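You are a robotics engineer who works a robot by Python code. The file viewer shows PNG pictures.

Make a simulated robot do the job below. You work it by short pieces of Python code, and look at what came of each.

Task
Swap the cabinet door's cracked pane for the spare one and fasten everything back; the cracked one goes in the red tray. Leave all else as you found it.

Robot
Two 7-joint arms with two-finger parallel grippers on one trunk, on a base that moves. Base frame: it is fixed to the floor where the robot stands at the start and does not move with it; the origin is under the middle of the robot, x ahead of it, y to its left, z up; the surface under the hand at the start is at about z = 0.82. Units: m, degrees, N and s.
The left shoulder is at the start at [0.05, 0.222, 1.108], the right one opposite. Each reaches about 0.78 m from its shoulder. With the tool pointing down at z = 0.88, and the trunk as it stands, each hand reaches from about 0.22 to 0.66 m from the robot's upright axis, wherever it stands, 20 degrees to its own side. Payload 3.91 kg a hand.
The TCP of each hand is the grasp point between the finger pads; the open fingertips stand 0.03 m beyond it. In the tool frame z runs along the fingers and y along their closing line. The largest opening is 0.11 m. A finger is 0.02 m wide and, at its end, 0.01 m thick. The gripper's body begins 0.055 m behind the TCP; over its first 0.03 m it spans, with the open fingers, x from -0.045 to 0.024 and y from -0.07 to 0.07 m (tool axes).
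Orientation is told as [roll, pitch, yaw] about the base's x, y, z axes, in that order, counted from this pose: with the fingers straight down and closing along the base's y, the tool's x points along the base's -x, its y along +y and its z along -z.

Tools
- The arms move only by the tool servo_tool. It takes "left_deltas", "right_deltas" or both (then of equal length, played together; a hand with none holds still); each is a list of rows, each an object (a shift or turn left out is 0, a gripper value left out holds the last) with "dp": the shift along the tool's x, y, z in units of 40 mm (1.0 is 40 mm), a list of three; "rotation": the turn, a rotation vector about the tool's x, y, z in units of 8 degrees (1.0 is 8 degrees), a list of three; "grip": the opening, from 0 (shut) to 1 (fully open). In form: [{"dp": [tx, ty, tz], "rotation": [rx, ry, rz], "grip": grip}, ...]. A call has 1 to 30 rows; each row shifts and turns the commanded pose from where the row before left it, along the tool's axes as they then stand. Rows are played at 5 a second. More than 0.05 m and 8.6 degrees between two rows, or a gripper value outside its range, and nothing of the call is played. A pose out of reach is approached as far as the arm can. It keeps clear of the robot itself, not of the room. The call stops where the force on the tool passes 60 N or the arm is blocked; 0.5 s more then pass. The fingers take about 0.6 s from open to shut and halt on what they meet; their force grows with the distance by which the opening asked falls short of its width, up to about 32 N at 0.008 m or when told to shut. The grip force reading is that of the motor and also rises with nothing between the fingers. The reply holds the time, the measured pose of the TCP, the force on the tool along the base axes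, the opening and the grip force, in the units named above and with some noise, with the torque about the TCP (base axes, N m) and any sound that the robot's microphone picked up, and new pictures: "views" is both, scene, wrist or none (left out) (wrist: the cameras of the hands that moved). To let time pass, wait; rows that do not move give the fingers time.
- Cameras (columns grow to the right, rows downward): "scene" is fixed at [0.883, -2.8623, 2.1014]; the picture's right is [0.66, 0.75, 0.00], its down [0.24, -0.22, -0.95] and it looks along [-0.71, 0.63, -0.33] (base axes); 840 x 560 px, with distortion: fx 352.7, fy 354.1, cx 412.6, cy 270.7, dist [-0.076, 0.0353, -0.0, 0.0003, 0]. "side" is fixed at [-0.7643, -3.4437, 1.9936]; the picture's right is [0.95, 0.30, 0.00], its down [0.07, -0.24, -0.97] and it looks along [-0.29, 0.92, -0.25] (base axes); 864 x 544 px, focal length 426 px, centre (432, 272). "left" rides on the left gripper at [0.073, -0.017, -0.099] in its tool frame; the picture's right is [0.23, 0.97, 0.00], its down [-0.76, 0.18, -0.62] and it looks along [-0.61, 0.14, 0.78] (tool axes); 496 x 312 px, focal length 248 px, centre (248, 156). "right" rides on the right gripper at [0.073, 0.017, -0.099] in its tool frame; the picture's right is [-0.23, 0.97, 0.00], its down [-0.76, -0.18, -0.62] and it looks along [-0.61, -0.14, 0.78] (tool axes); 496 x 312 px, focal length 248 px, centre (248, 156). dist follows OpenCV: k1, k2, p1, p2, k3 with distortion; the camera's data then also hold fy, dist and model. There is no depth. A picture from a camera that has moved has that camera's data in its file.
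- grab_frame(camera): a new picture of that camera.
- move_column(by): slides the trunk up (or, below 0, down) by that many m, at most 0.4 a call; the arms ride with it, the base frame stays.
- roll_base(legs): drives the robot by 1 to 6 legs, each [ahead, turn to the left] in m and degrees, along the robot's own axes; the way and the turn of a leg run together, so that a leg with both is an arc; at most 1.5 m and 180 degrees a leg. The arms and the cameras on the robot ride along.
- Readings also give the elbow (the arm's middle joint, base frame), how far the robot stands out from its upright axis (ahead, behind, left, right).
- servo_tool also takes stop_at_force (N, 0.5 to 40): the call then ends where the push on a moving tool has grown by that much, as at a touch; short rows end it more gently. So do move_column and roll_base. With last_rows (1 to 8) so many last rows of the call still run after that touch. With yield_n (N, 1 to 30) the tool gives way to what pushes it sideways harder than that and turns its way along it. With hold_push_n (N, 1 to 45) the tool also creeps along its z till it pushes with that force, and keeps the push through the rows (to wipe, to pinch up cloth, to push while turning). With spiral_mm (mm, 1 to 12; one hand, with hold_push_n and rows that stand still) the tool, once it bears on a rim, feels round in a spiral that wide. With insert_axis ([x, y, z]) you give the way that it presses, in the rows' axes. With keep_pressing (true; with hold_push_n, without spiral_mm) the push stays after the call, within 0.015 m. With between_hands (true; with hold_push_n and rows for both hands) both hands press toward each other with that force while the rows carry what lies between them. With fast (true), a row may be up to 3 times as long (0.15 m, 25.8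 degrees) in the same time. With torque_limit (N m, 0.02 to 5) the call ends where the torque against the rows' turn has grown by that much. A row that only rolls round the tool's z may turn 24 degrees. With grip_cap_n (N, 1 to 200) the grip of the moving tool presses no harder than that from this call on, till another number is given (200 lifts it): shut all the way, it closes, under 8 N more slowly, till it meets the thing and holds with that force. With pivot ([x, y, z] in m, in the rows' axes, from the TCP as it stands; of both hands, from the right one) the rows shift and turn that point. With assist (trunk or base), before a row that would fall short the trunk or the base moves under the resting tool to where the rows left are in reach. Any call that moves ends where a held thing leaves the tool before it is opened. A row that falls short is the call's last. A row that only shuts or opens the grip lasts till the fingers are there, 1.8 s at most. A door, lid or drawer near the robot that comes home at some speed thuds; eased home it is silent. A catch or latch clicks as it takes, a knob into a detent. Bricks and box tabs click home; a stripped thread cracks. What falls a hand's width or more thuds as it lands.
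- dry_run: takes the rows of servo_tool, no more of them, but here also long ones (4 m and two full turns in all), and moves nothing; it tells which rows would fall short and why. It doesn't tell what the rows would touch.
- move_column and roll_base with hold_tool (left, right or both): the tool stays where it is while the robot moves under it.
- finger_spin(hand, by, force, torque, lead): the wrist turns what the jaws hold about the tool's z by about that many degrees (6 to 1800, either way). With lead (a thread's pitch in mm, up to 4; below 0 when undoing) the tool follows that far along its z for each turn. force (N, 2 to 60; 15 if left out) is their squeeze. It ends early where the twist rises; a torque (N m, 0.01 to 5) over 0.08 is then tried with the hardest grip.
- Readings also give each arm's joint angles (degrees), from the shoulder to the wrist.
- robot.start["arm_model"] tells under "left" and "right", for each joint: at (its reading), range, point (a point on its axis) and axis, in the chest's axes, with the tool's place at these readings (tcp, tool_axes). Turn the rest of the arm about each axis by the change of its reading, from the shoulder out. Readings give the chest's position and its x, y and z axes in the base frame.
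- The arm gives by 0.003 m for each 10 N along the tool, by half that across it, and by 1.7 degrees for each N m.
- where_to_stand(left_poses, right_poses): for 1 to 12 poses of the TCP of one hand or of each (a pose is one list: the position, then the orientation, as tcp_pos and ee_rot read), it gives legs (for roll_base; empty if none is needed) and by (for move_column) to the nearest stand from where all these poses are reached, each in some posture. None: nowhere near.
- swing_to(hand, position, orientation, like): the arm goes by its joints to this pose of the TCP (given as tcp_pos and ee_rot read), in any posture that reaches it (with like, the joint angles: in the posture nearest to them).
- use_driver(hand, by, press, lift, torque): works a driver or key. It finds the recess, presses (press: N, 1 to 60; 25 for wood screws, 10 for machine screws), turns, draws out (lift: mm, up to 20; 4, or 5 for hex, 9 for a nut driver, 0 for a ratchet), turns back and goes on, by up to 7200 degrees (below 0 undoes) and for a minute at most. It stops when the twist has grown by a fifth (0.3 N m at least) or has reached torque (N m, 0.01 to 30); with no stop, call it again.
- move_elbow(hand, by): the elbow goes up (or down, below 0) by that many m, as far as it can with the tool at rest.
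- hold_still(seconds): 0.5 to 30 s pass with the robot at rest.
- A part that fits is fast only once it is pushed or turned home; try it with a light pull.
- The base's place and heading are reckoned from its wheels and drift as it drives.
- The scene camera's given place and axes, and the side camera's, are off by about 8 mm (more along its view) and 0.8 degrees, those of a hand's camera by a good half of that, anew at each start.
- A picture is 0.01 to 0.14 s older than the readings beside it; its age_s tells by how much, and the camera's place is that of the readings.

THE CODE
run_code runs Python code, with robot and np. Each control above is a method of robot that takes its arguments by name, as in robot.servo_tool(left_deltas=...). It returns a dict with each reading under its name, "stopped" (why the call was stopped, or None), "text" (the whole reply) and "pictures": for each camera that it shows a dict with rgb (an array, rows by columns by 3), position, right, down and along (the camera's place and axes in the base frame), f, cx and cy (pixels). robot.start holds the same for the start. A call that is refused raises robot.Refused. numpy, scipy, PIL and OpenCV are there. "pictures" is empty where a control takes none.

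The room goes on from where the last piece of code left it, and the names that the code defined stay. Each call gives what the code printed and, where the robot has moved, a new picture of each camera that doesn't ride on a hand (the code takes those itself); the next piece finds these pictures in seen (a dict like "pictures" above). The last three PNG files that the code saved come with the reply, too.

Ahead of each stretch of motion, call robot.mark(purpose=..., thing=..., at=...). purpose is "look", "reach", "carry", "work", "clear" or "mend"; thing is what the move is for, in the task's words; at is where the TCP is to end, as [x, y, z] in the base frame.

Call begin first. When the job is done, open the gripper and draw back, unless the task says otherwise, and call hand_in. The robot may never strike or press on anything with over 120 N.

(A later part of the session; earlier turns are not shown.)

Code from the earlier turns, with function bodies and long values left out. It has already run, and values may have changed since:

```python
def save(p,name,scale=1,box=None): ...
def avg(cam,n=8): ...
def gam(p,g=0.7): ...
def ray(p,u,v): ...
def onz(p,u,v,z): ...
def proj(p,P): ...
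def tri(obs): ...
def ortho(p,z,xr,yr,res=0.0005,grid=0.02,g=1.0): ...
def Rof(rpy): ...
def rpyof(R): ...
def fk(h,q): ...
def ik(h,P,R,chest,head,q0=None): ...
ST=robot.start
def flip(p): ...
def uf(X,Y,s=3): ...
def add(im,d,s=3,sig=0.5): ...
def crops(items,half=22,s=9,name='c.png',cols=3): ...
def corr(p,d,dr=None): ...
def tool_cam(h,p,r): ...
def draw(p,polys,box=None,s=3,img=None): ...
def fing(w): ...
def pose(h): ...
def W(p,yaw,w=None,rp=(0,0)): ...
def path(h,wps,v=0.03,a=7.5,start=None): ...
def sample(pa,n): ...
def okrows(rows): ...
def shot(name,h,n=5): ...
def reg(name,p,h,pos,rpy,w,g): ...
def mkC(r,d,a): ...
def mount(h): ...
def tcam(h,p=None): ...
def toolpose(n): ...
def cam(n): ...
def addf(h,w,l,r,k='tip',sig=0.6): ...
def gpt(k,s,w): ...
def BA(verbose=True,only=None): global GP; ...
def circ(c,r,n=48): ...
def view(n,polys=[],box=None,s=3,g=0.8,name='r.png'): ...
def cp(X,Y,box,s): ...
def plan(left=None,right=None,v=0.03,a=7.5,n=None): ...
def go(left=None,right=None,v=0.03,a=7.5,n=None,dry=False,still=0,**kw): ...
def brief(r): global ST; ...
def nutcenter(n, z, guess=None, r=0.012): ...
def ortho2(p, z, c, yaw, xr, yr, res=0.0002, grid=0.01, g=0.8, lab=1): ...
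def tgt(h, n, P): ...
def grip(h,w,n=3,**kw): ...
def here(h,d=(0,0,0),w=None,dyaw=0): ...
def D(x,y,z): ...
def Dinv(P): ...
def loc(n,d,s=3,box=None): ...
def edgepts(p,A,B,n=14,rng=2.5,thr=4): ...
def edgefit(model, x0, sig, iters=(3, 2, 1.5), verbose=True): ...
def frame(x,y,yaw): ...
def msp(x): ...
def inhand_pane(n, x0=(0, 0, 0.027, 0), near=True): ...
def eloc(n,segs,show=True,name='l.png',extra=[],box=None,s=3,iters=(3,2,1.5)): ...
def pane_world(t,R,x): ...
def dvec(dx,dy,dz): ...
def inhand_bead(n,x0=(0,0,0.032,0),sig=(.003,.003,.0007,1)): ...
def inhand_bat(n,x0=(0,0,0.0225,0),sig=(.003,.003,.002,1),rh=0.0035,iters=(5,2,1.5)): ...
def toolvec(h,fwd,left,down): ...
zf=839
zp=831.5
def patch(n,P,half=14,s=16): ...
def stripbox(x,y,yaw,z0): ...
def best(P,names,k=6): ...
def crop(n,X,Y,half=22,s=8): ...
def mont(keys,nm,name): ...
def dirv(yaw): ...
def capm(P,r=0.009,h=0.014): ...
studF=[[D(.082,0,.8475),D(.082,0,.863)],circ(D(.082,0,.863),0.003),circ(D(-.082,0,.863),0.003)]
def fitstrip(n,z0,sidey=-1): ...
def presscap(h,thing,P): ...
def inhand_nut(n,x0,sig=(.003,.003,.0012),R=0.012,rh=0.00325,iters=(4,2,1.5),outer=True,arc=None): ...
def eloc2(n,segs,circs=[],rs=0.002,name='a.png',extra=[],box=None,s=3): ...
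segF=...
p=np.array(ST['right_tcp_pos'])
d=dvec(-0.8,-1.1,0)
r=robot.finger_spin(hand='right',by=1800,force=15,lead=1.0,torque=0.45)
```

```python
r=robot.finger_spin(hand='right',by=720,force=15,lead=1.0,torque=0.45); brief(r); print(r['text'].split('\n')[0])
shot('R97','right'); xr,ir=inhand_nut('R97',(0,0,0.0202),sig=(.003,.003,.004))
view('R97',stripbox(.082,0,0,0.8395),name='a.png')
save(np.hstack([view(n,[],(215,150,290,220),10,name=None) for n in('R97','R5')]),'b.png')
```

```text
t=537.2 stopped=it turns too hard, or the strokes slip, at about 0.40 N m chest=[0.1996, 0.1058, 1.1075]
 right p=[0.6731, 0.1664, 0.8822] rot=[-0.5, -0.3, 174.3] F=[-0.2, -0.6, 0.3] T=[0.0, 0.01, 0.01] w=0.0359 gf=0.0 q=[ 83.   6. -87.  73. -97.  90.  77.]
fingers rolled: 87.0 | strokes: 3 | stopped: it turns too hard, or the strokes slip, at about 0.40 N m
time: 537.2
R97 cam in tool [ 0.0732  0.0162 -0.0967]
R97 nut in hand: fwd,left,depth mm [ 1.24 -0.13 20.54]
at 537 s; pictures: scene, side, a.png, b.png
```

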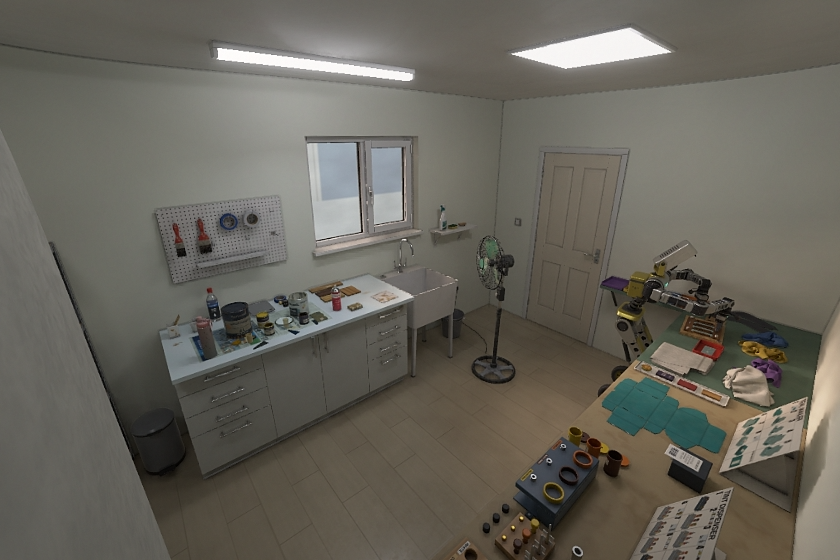

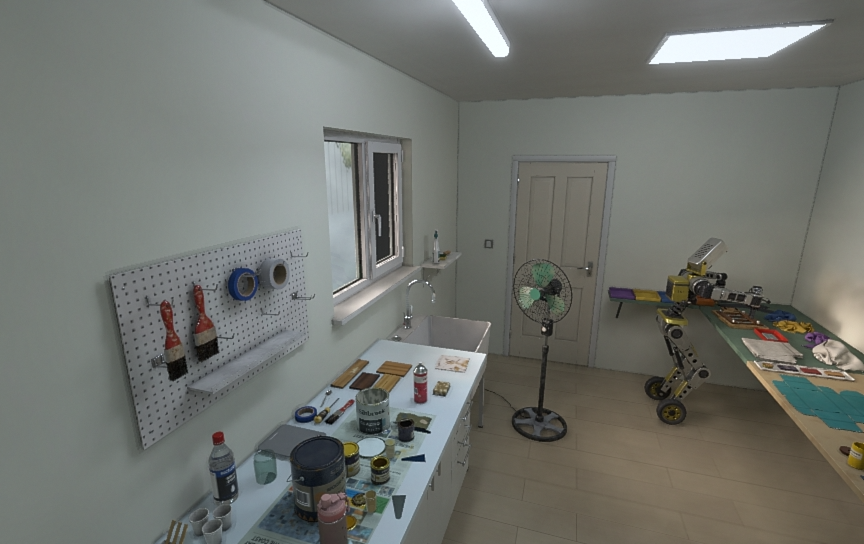

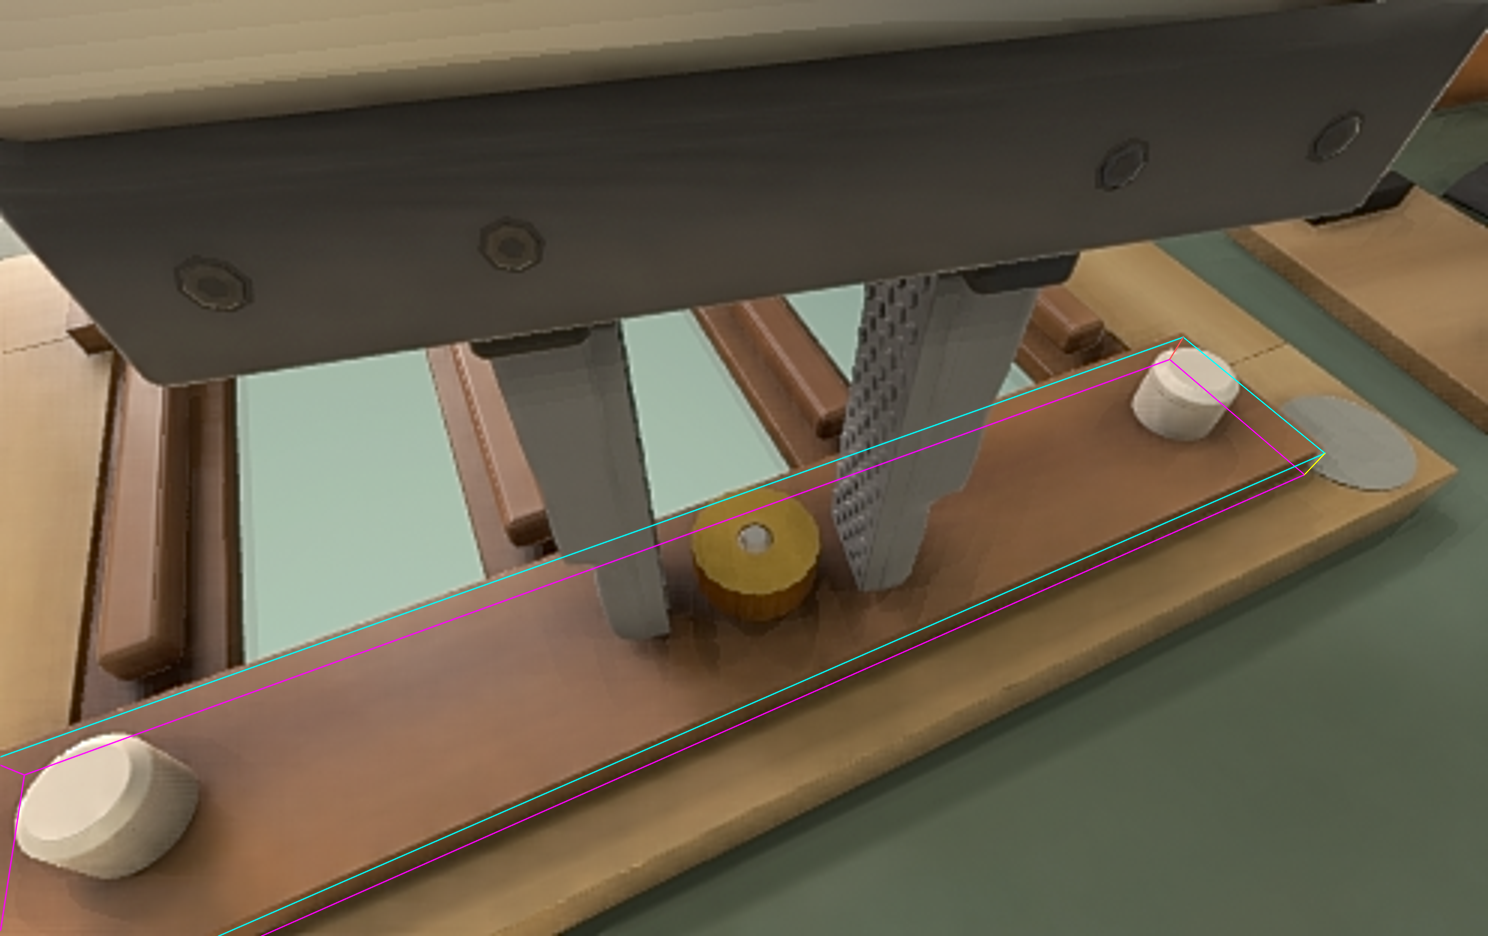

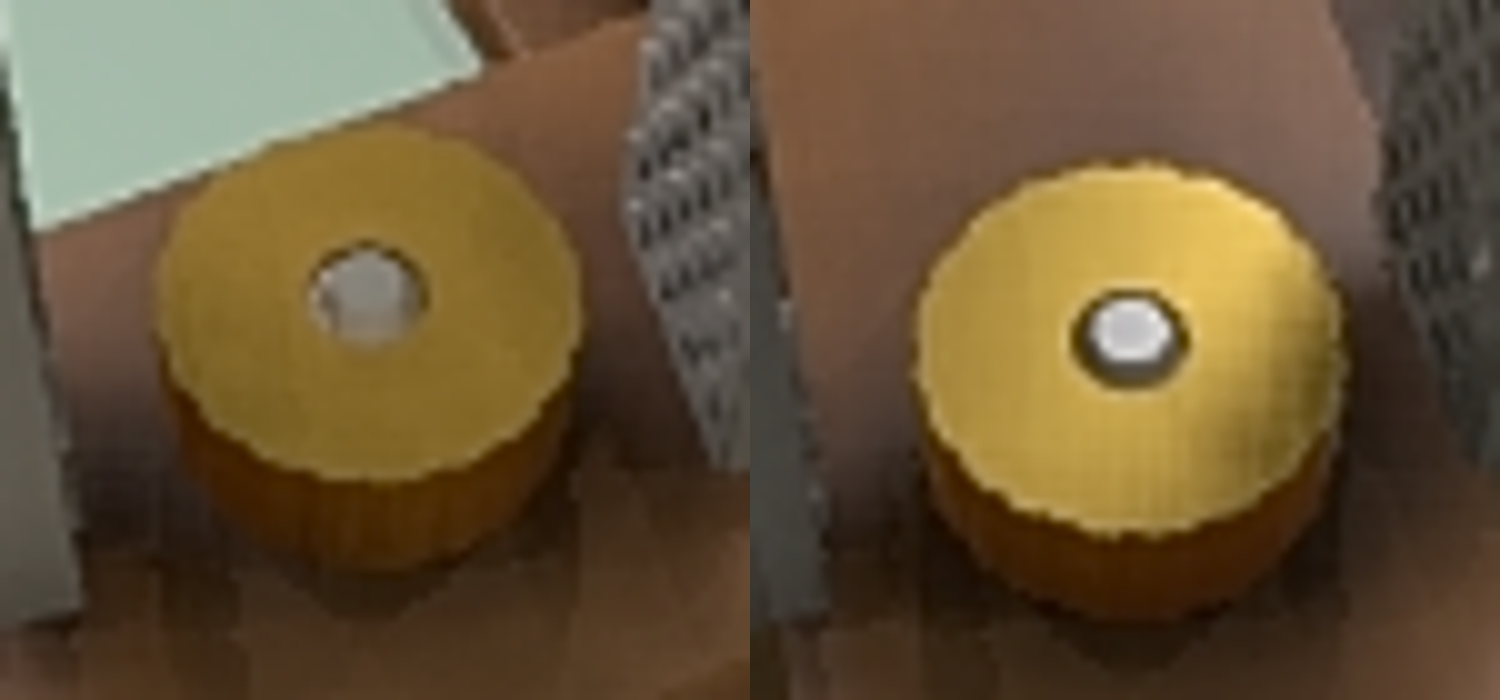

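```python
T=D(-.082,0,0.905)
robot.mark(purpose='carry',thing='near thumb nut onto the near stud (right hand draws back)',at=list(map(float,T)))
pr=np.array(ST['right_tcp_pos'])
wr=[W(pr+[0,0,0.022],174.3,0.036),W(pr+[-0.008,-0.03,0.058],174,0.05),W([0.57,-0.13,1.0],170,0.09)]
wl=[W(T+[-0.002,0.04,0.015],54),W(T,60)]
go(left=wl,right=wr,v=0.028,dry=True)
r=go(left=wl,right=wr,v=0.028)
shot('L98','left'); xl,il=inhand_nut('L98',(0,0,0.0204),sig=(.003,.003,.004))
studN=[[D(-.082,0,.8475),D(-.082,0,.863)],circ(D(-.082,0,.863),0.003),circ(D(-.082,0,.8475),0.003)]
view('L98',studN+stripbox(-.082,0,0,0.8395),name='a.png');
```

```text
14 every row is in reach
t=540.8 stopped=None chest=[0.1994, 0.1049, 1.1055]
 left p=[0.5102, 0.1526, 0.9056] rot=[0.0, -0.3, 59.9] F=[0.1, 0.1, -0.7] T=[0.0, 0.01, -0.02] w=0.0225 gf=31.4 q=[  77.   20.  -80.  119.   82. -101.  153.]
 right p=[0.5692, -0.1296, 0.9989] rot=[0.3, 0.1, 170.2] F=[0.0, -0.5, 0.5] T=[0.01, -0.02, -0.01] w=0.0897 gf=0.2 q=[ 90.  67. -73. 123. -80. 105.  72.]
left joints allow a turn about the tool's z of: [320.0, -20.0] | right joints allow a turn about the tool's z of: [100.0, -240.0]
L98 cam in tool [ 0.0754 -0.0171 -0.0999]
L98 nut in hand: fwd,left,depth mm [ 0.13 -0.02 20.23]
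at 541 s; pictures: scene, side, a.png
```

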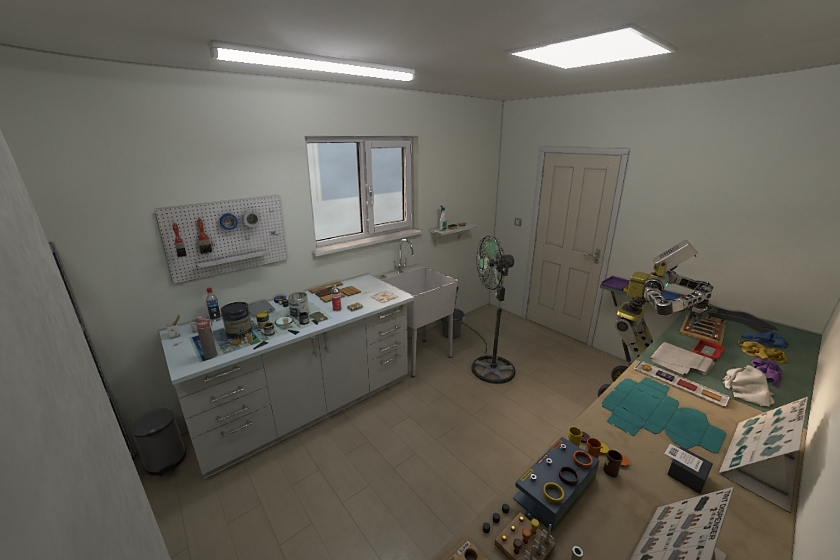

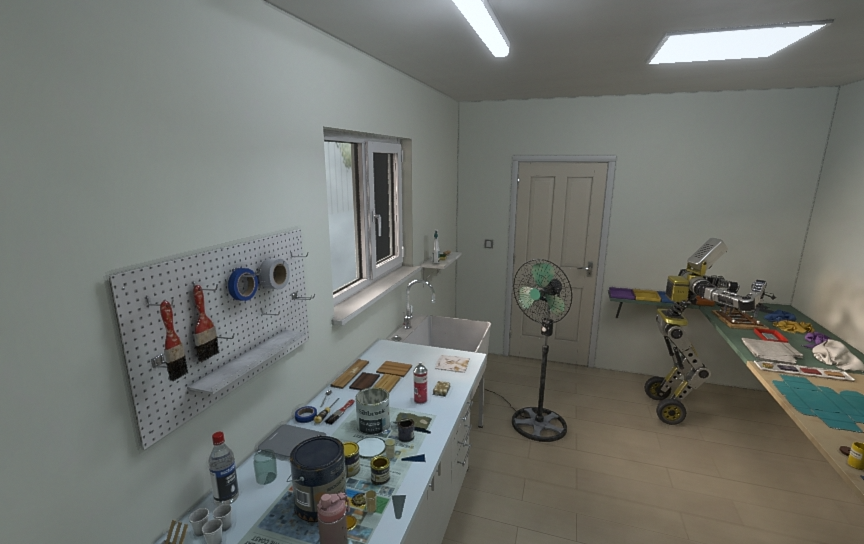

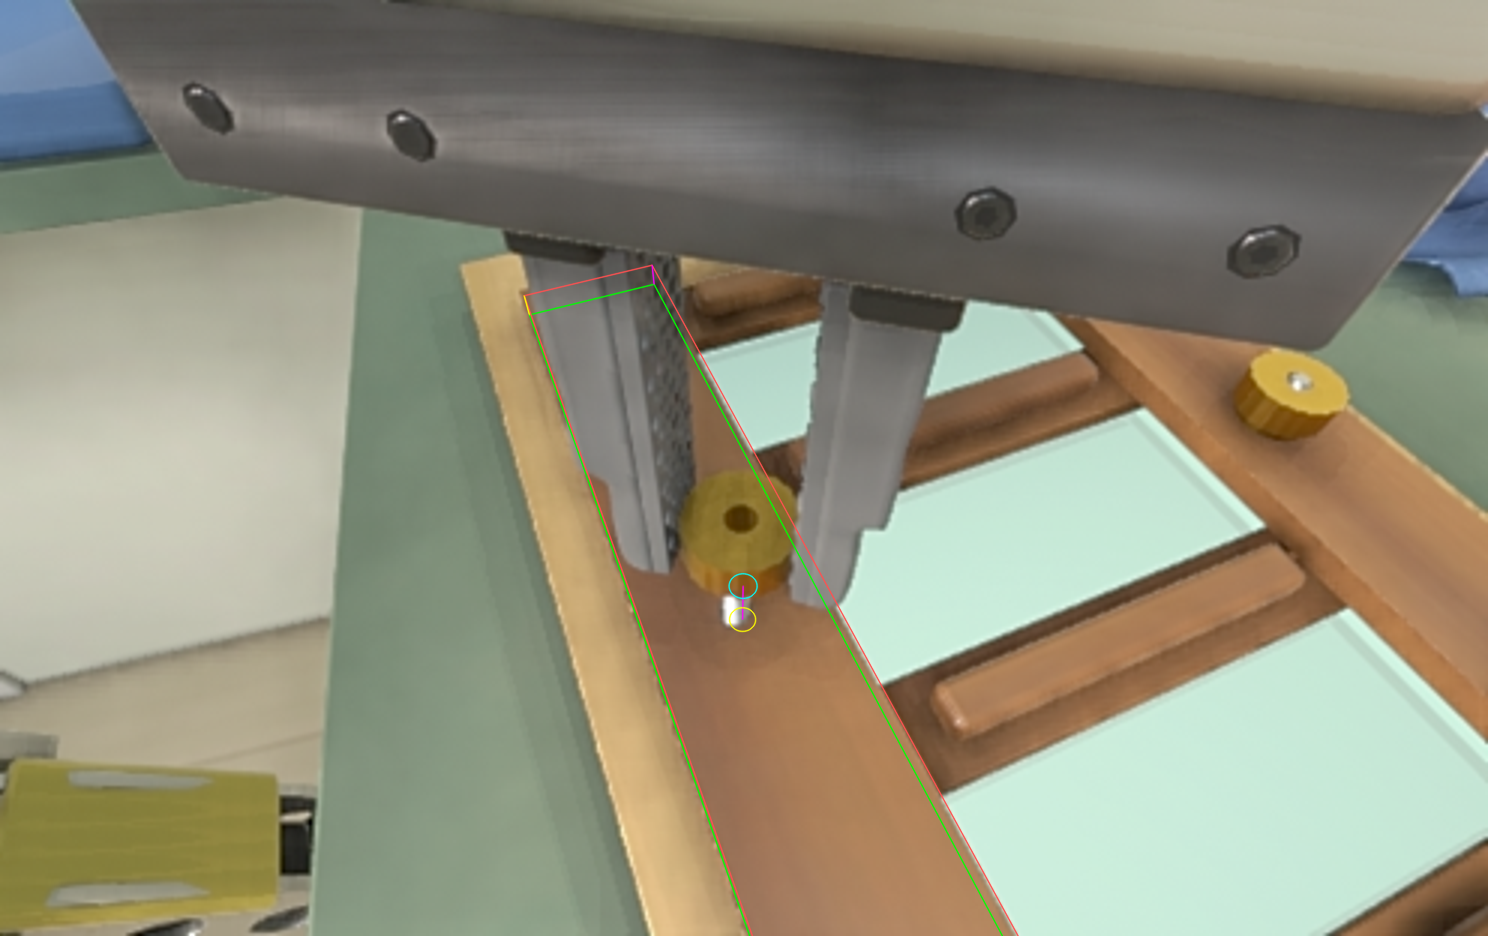

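```python
segN=[((-120,-55,zf),(-120,165,zf)),((-118,170,zf),(-100,170,zf)),((120,-5,zf),(120,-25,zf)),
      ((-35,25,zp),(60,25,zp)),((-55,-25,838.5),(50,-25,838.5)),((-50,-51,zp),(50,-51,zp)),((-55,101,zp),(-25,101,zp)),((-45,51,838.5),(-40,51,838.5))][:7]
fn=[circ(D(.082,0,.8617),0.012),circ(D(.082,0,.863),0.003)]
eloc2('L98',segN,rs=0.002,name=None)
eloc2('L98',segN,rs=0.0005,extra=studN+fn)
eloc2('L14',segN,rs=0.0005,name=None); inhand_nut('L14',(0,0,0.019),sig=(.003,.003,.004))
save(np.hstack([view('L98',studN,(225,180,270,220),16,name=None),view('L98',fn,(408,110,453,150),16,name=None)]),'b.png')
view('L14',studN+fn,name='c.png');
```

```text
edges [(14, -0.02), (14, -0.16), (14, -0.04), (13, 0.14), (14, -0.87), (14, 0.11), (14, 0.31)]
L98 dev mm [ 1.6 -2.1  0.1] door [-80.6  -0.4 905.7] rpy [ 0.04 -0.17 59.89] axis 33 mm down [-80.5  -0.3 872.7]
edges [(14, -0.0), (14, -0.2), (14, -0.01), (13, 0.14), (14, -0.9), (14, 0.12), (14, 0.29)]
L98 dev mm [ 1.5 -2.2 -0.2] door [-80.7  -0.4 905.4] rpy [ 0.01 -0.29 59.89] axis 33 mm down [-80.6  -0.3 872.4]
edges [(14, -0.05), (0, None), (5, -0.03), (14, 0.11), (14, -1.03), (14, 0.15), (14, 0.05)]
L14 dev mm [-0.3 -1.2 -0.9] door [-82.5  -0.7 889.7] rpy [-0.41 -0.69 65.45] axis 33 mm down [-82.1  -0.4 856.7]
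L14 nut in hand: fwd,left,depth mm [ 0.95  0.07 19.26]
at 541 s; pictures: a.png, b.png, c.png
```

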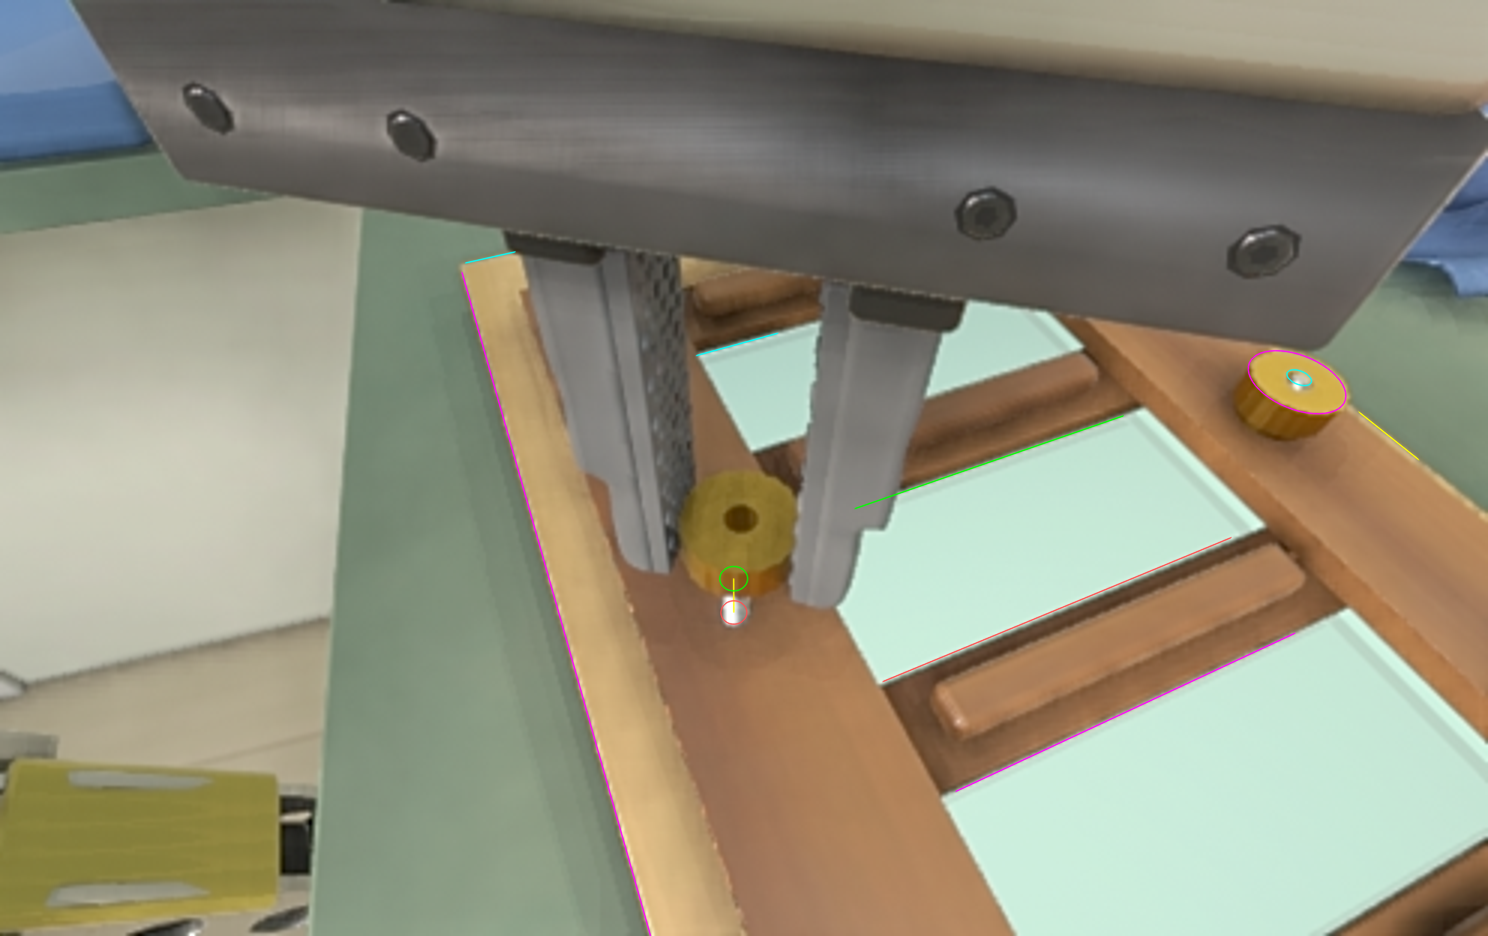

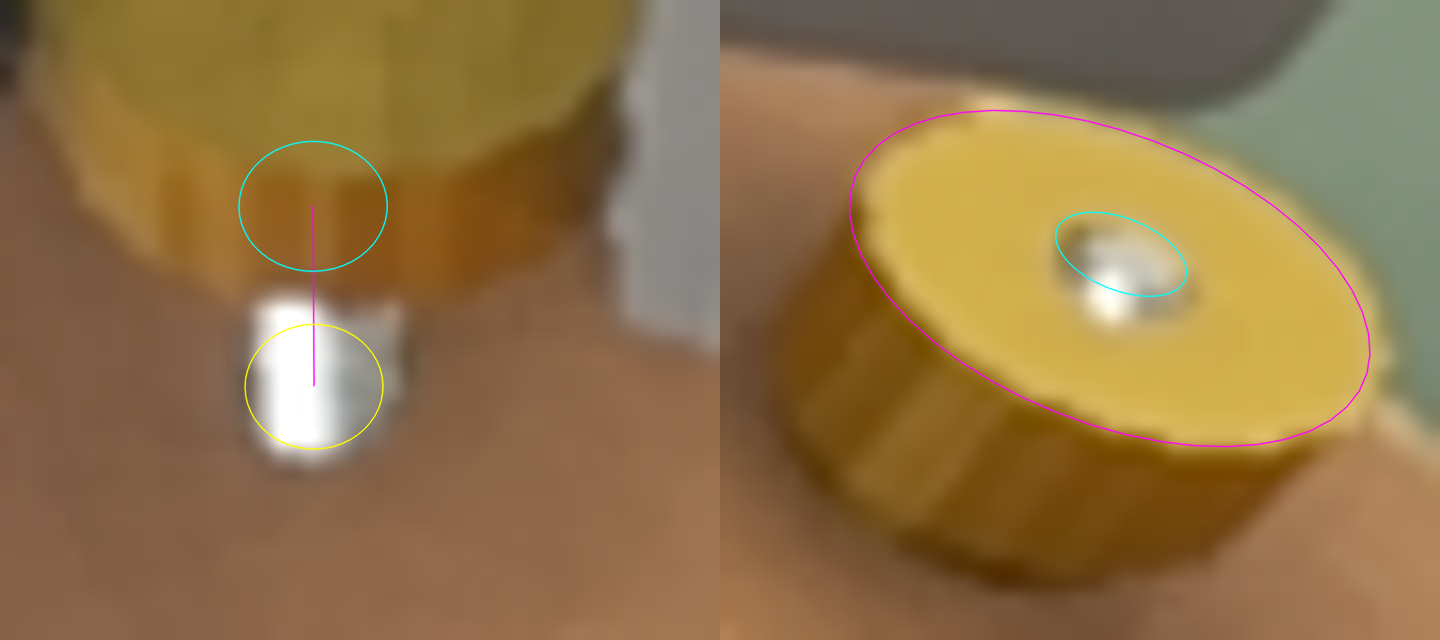

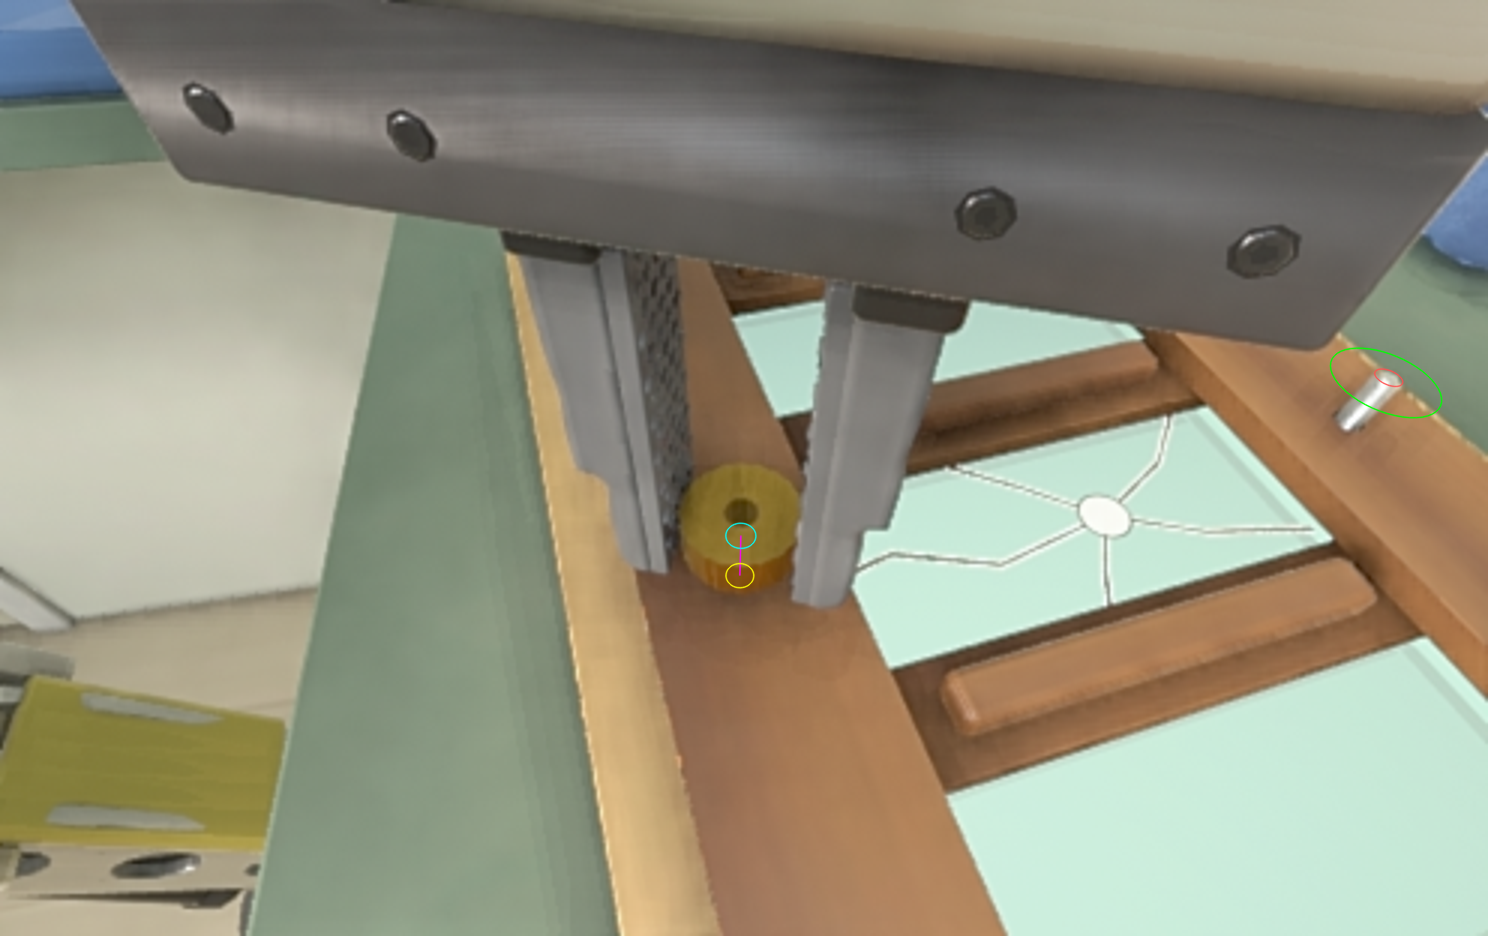

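```python
robot.mark(purpose='carry',thing='near thumb nut onto the near stud',at=list(map(float,D(-.082,0,0.887))))
d=dvec(-1.0,0.2,0)
r=go(left=[here('left',d+[0,0,-0.003]),here('left',d+[0,0,-0.025])],v=0.002,stop_at_force=3)
shot('L99','left'); xl,il=inhand_nut('L99',(0,0,0.0202),sig=(.003,.003,.004))
eloc2('L99',segN,rs=0.0005,name=None)
save(np.hstack([view('L99',[],(210,145,285,215),10,name=None),view('L13',[],(210,145,285,215),10,name=None)]),'b.png')
```

```text
t=543.6 stopped=stopped in row 12 (left hand): the force on the tool changed by as much as was asked; the commanded pose now lies on the row's line, as far along as the tool got chest=[0.1994, 0.1049, 1.1055]
 left p=[0.5097, 0.153, 0.8858] rot=[0.0, -0.3, 59.9] F=[0.8, -0.8, -0.4] T=[-0.01, -0.01, -0.03] w=0.0225 gf=31.9 q=[ 75.  20. -82. 119.  79. -99. 152.]
left joints allow a turn about the tool's z of: [320.0, -20.0] | stopped in row 12 (left hand): the force on the tool changed by as much as was asked; the commanded pose now lies on the row's line, as far along as the tool got
L99 cam in tool [ 0.0763 -0.0169 -0.1003]
L99 nut in hand: fwd,left,depth mm [ 0.36  0.06 20.63]
edges [(14, 0.01), (0, None), (14, 0.04), (14, 0.13), (14, -1.01), (14, 0.16), (14, 0.06)]
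L99 dev mm [ 0.9 -2.5 -0.1] door [-81.7  -0.3 885.7] rpy [-0.01 -0.29 59.9 ] axis 33 mm down [-81.6  -0.1 852.7]
at 544 s; pictures: scene, side, b.png
```

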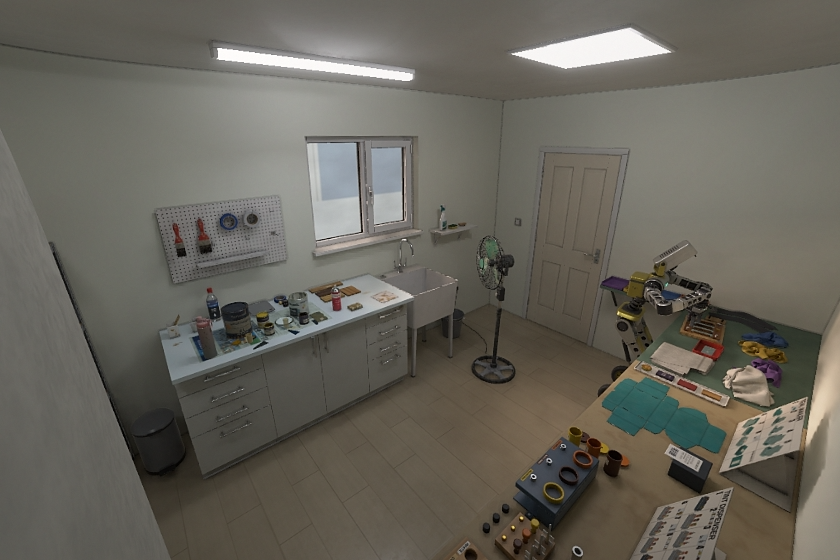

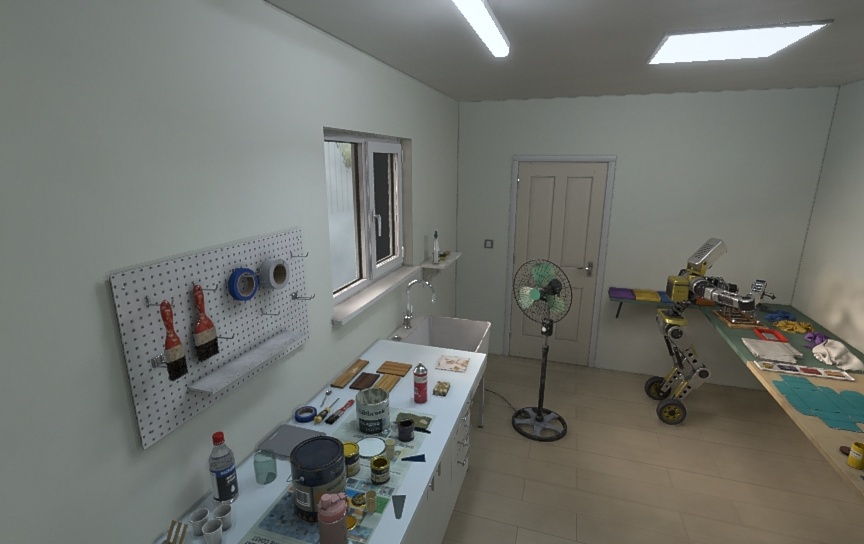

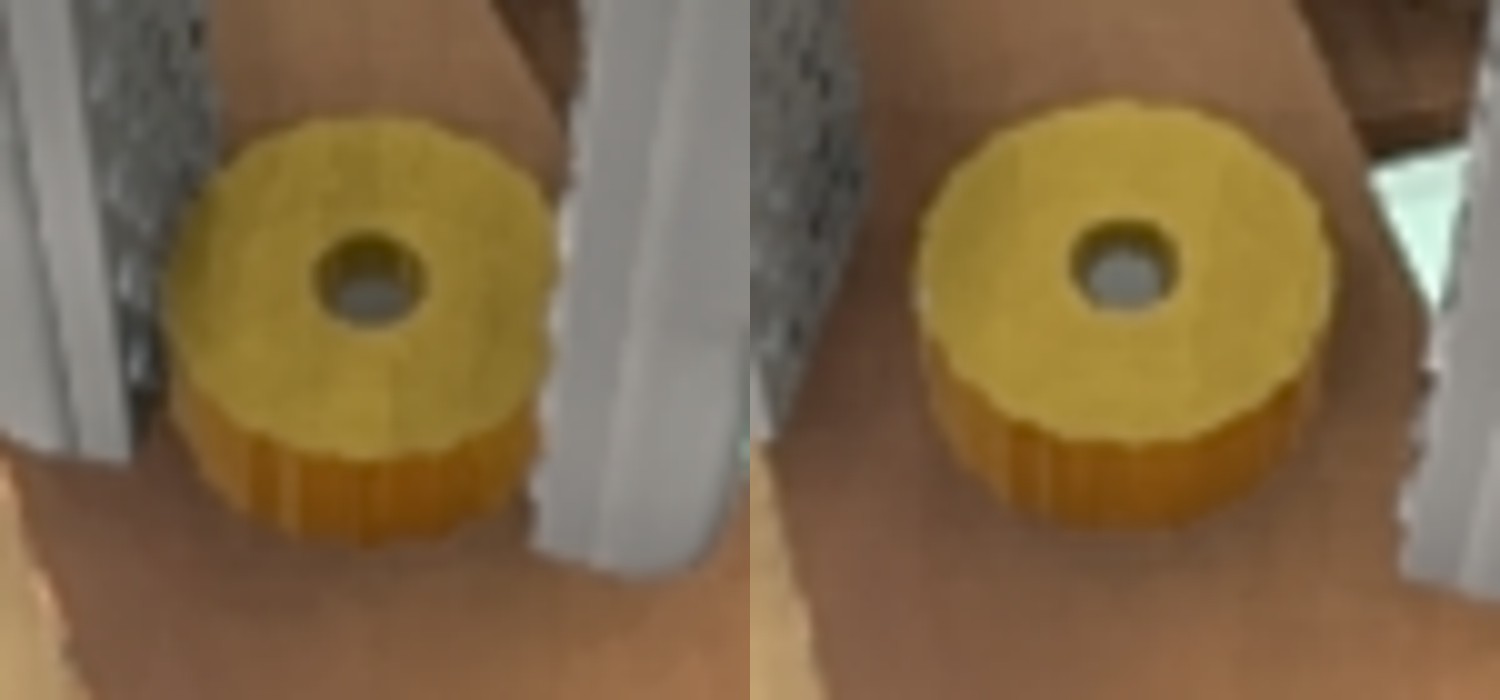

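```python
robot.mark(purpose='work',thing='screw the near thumb nut tight',at=list(map(float,D(-.082,0,0.882))))
r=robot.finger_spin(hand='left',by=1800,force=15,lead=1.0,torque=0.45); brief(r)
shot('L100','left'); xl,il=inhand_nut('L100',(0,0,0.0202),sig=(.003,.003,.004))
view('L100',stripbox(-.082,0,0,0.8395),name='a.png')
save(np.hstack([view(n,[],(210,145,285,215),10,name=None) for n in('L100','L12')]),'b.png')
```

```text
t=609.2 stopped=None chest=[0.1994, 0.1049, 1.1055]
 left p=[0.5092, 0.1522, 0.8824] rot=[0.8, 0.5, 119.2] F=[0.4, 0.2, 0.1] T=[0.01, 0.04, 0.03] w=0.0358 gf=0.0 q=[  77.   21.  -85.  119.   80.  -95. -149.]
fingers rolled: 1380.0 | strokes: 8
L100 cam in tool [ 0.0736 -0.0165 -0.1007]
L100 nut in hand: fwd,left,depth mm [ 0.45 -0.08 19.92]
at 609 s; pictures: scene, side, a.png, b.png
```

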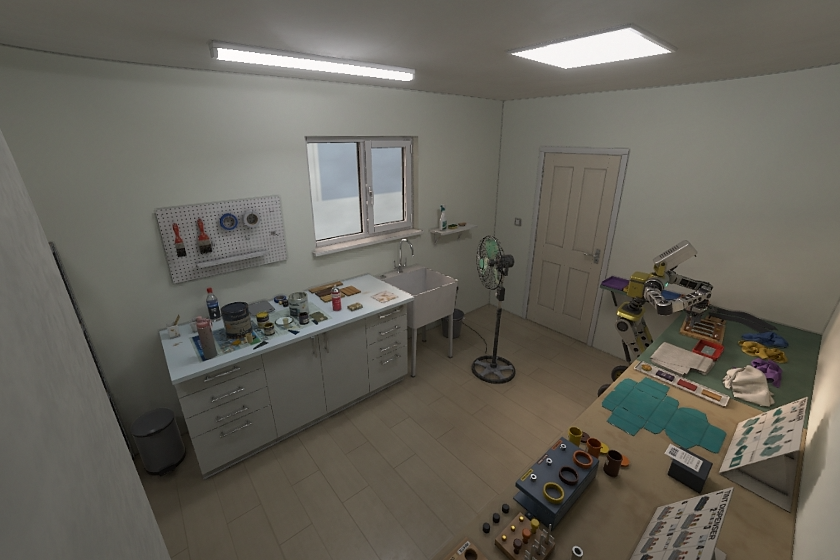

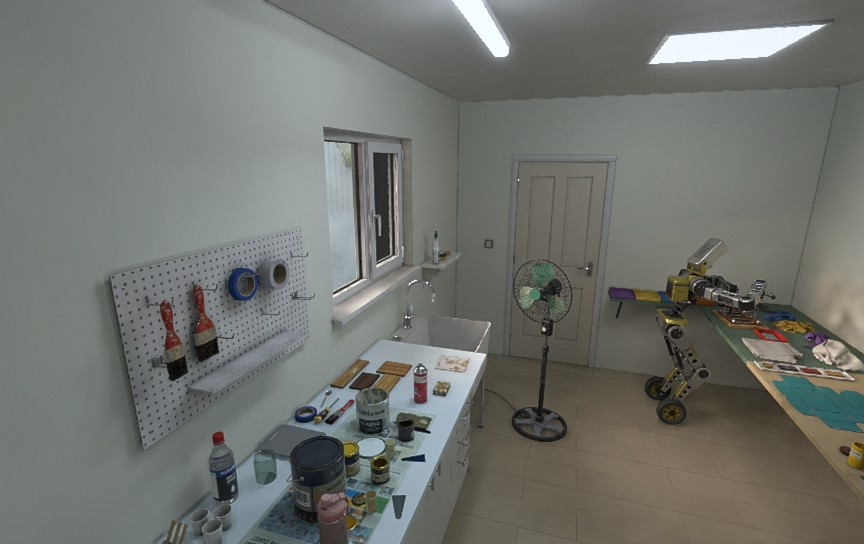

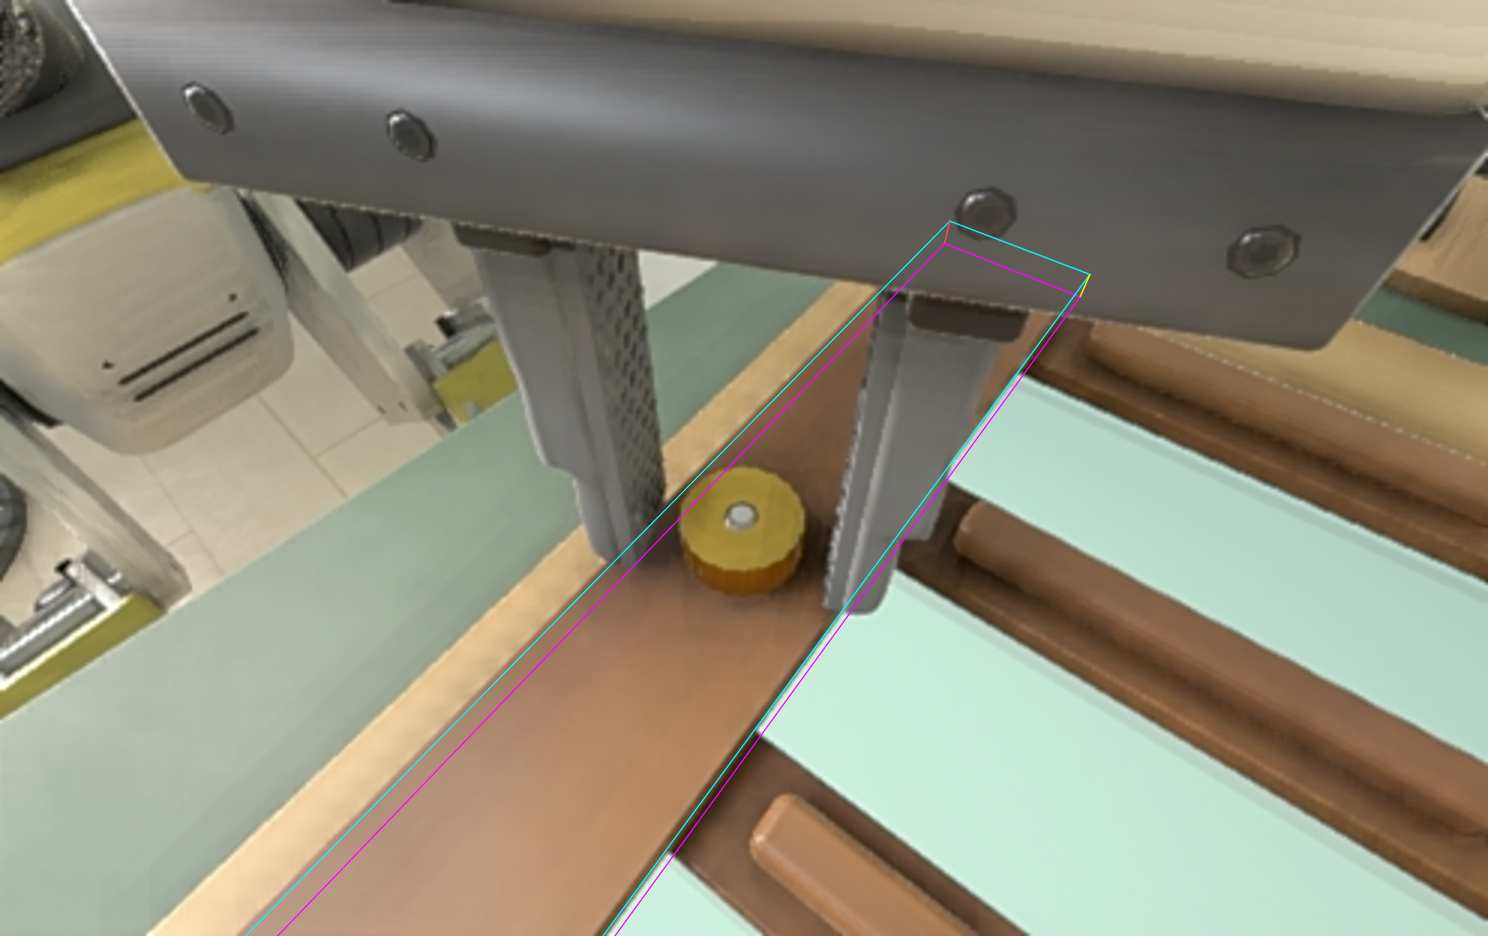

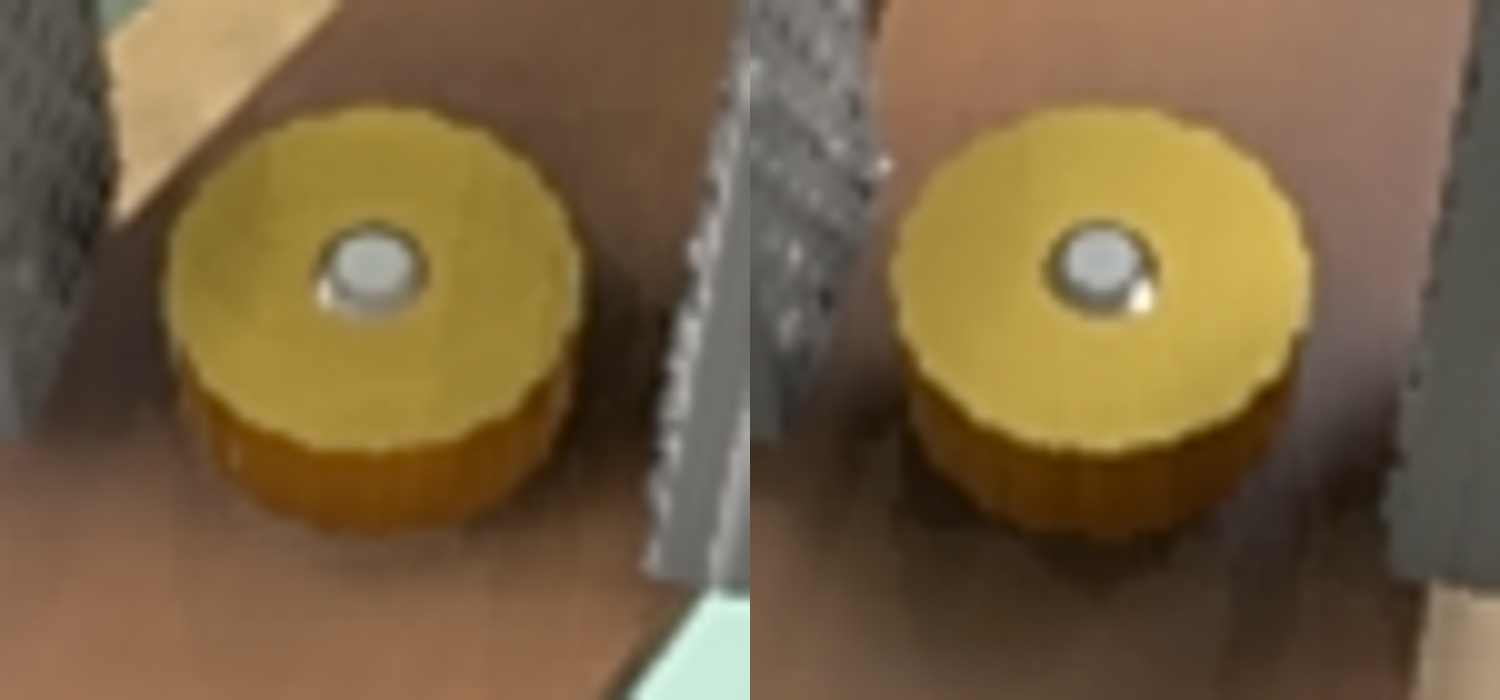

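```python
r=robot.finger_spin(hand='left',by=720,force=15,lead=1.0,torque=0.45); brief(r)
shot('L101','left'); xl,il=inhand_nut('L101',(0,0,0.0202),sig=(.003,.003,.004))
view('L101',stripbox(-.082,0,0,0.8395),name='a.png')
save(np.hstack([view(n,[],(210,145,285,215),10,name=None) for n in('L101','L12')]),'b.png')
```

```text
t=640.2 stopped=it turns too hard, or the strokes slip, at about 0.39 N m chest=[0.1994, 0.1049, 1.1055]
 left p=[0.5098, 0.1536, 0.8811] rot=[0.1, -0.7, -131.7] F=[0.2, 0.3, 0.8] T=[-0.02, 0.0, -0.01] w=0.0358 gf=0.0 q=[  70.   20.  -78.  119.   76. -103.  -41.]
fingers rolled: 219.0 | strokes: 4 | stopped: it turns too hard, or the strokes slip, at about 0.39 N m
L101 cam in tool [ 0.0704 -0.0164 -0.1008]
L101 nut in hand: fwd,left,depth mm [ 0.24 -0.32 17.69]
at 640 s; pictures: scene, side, a.png, b.png
```

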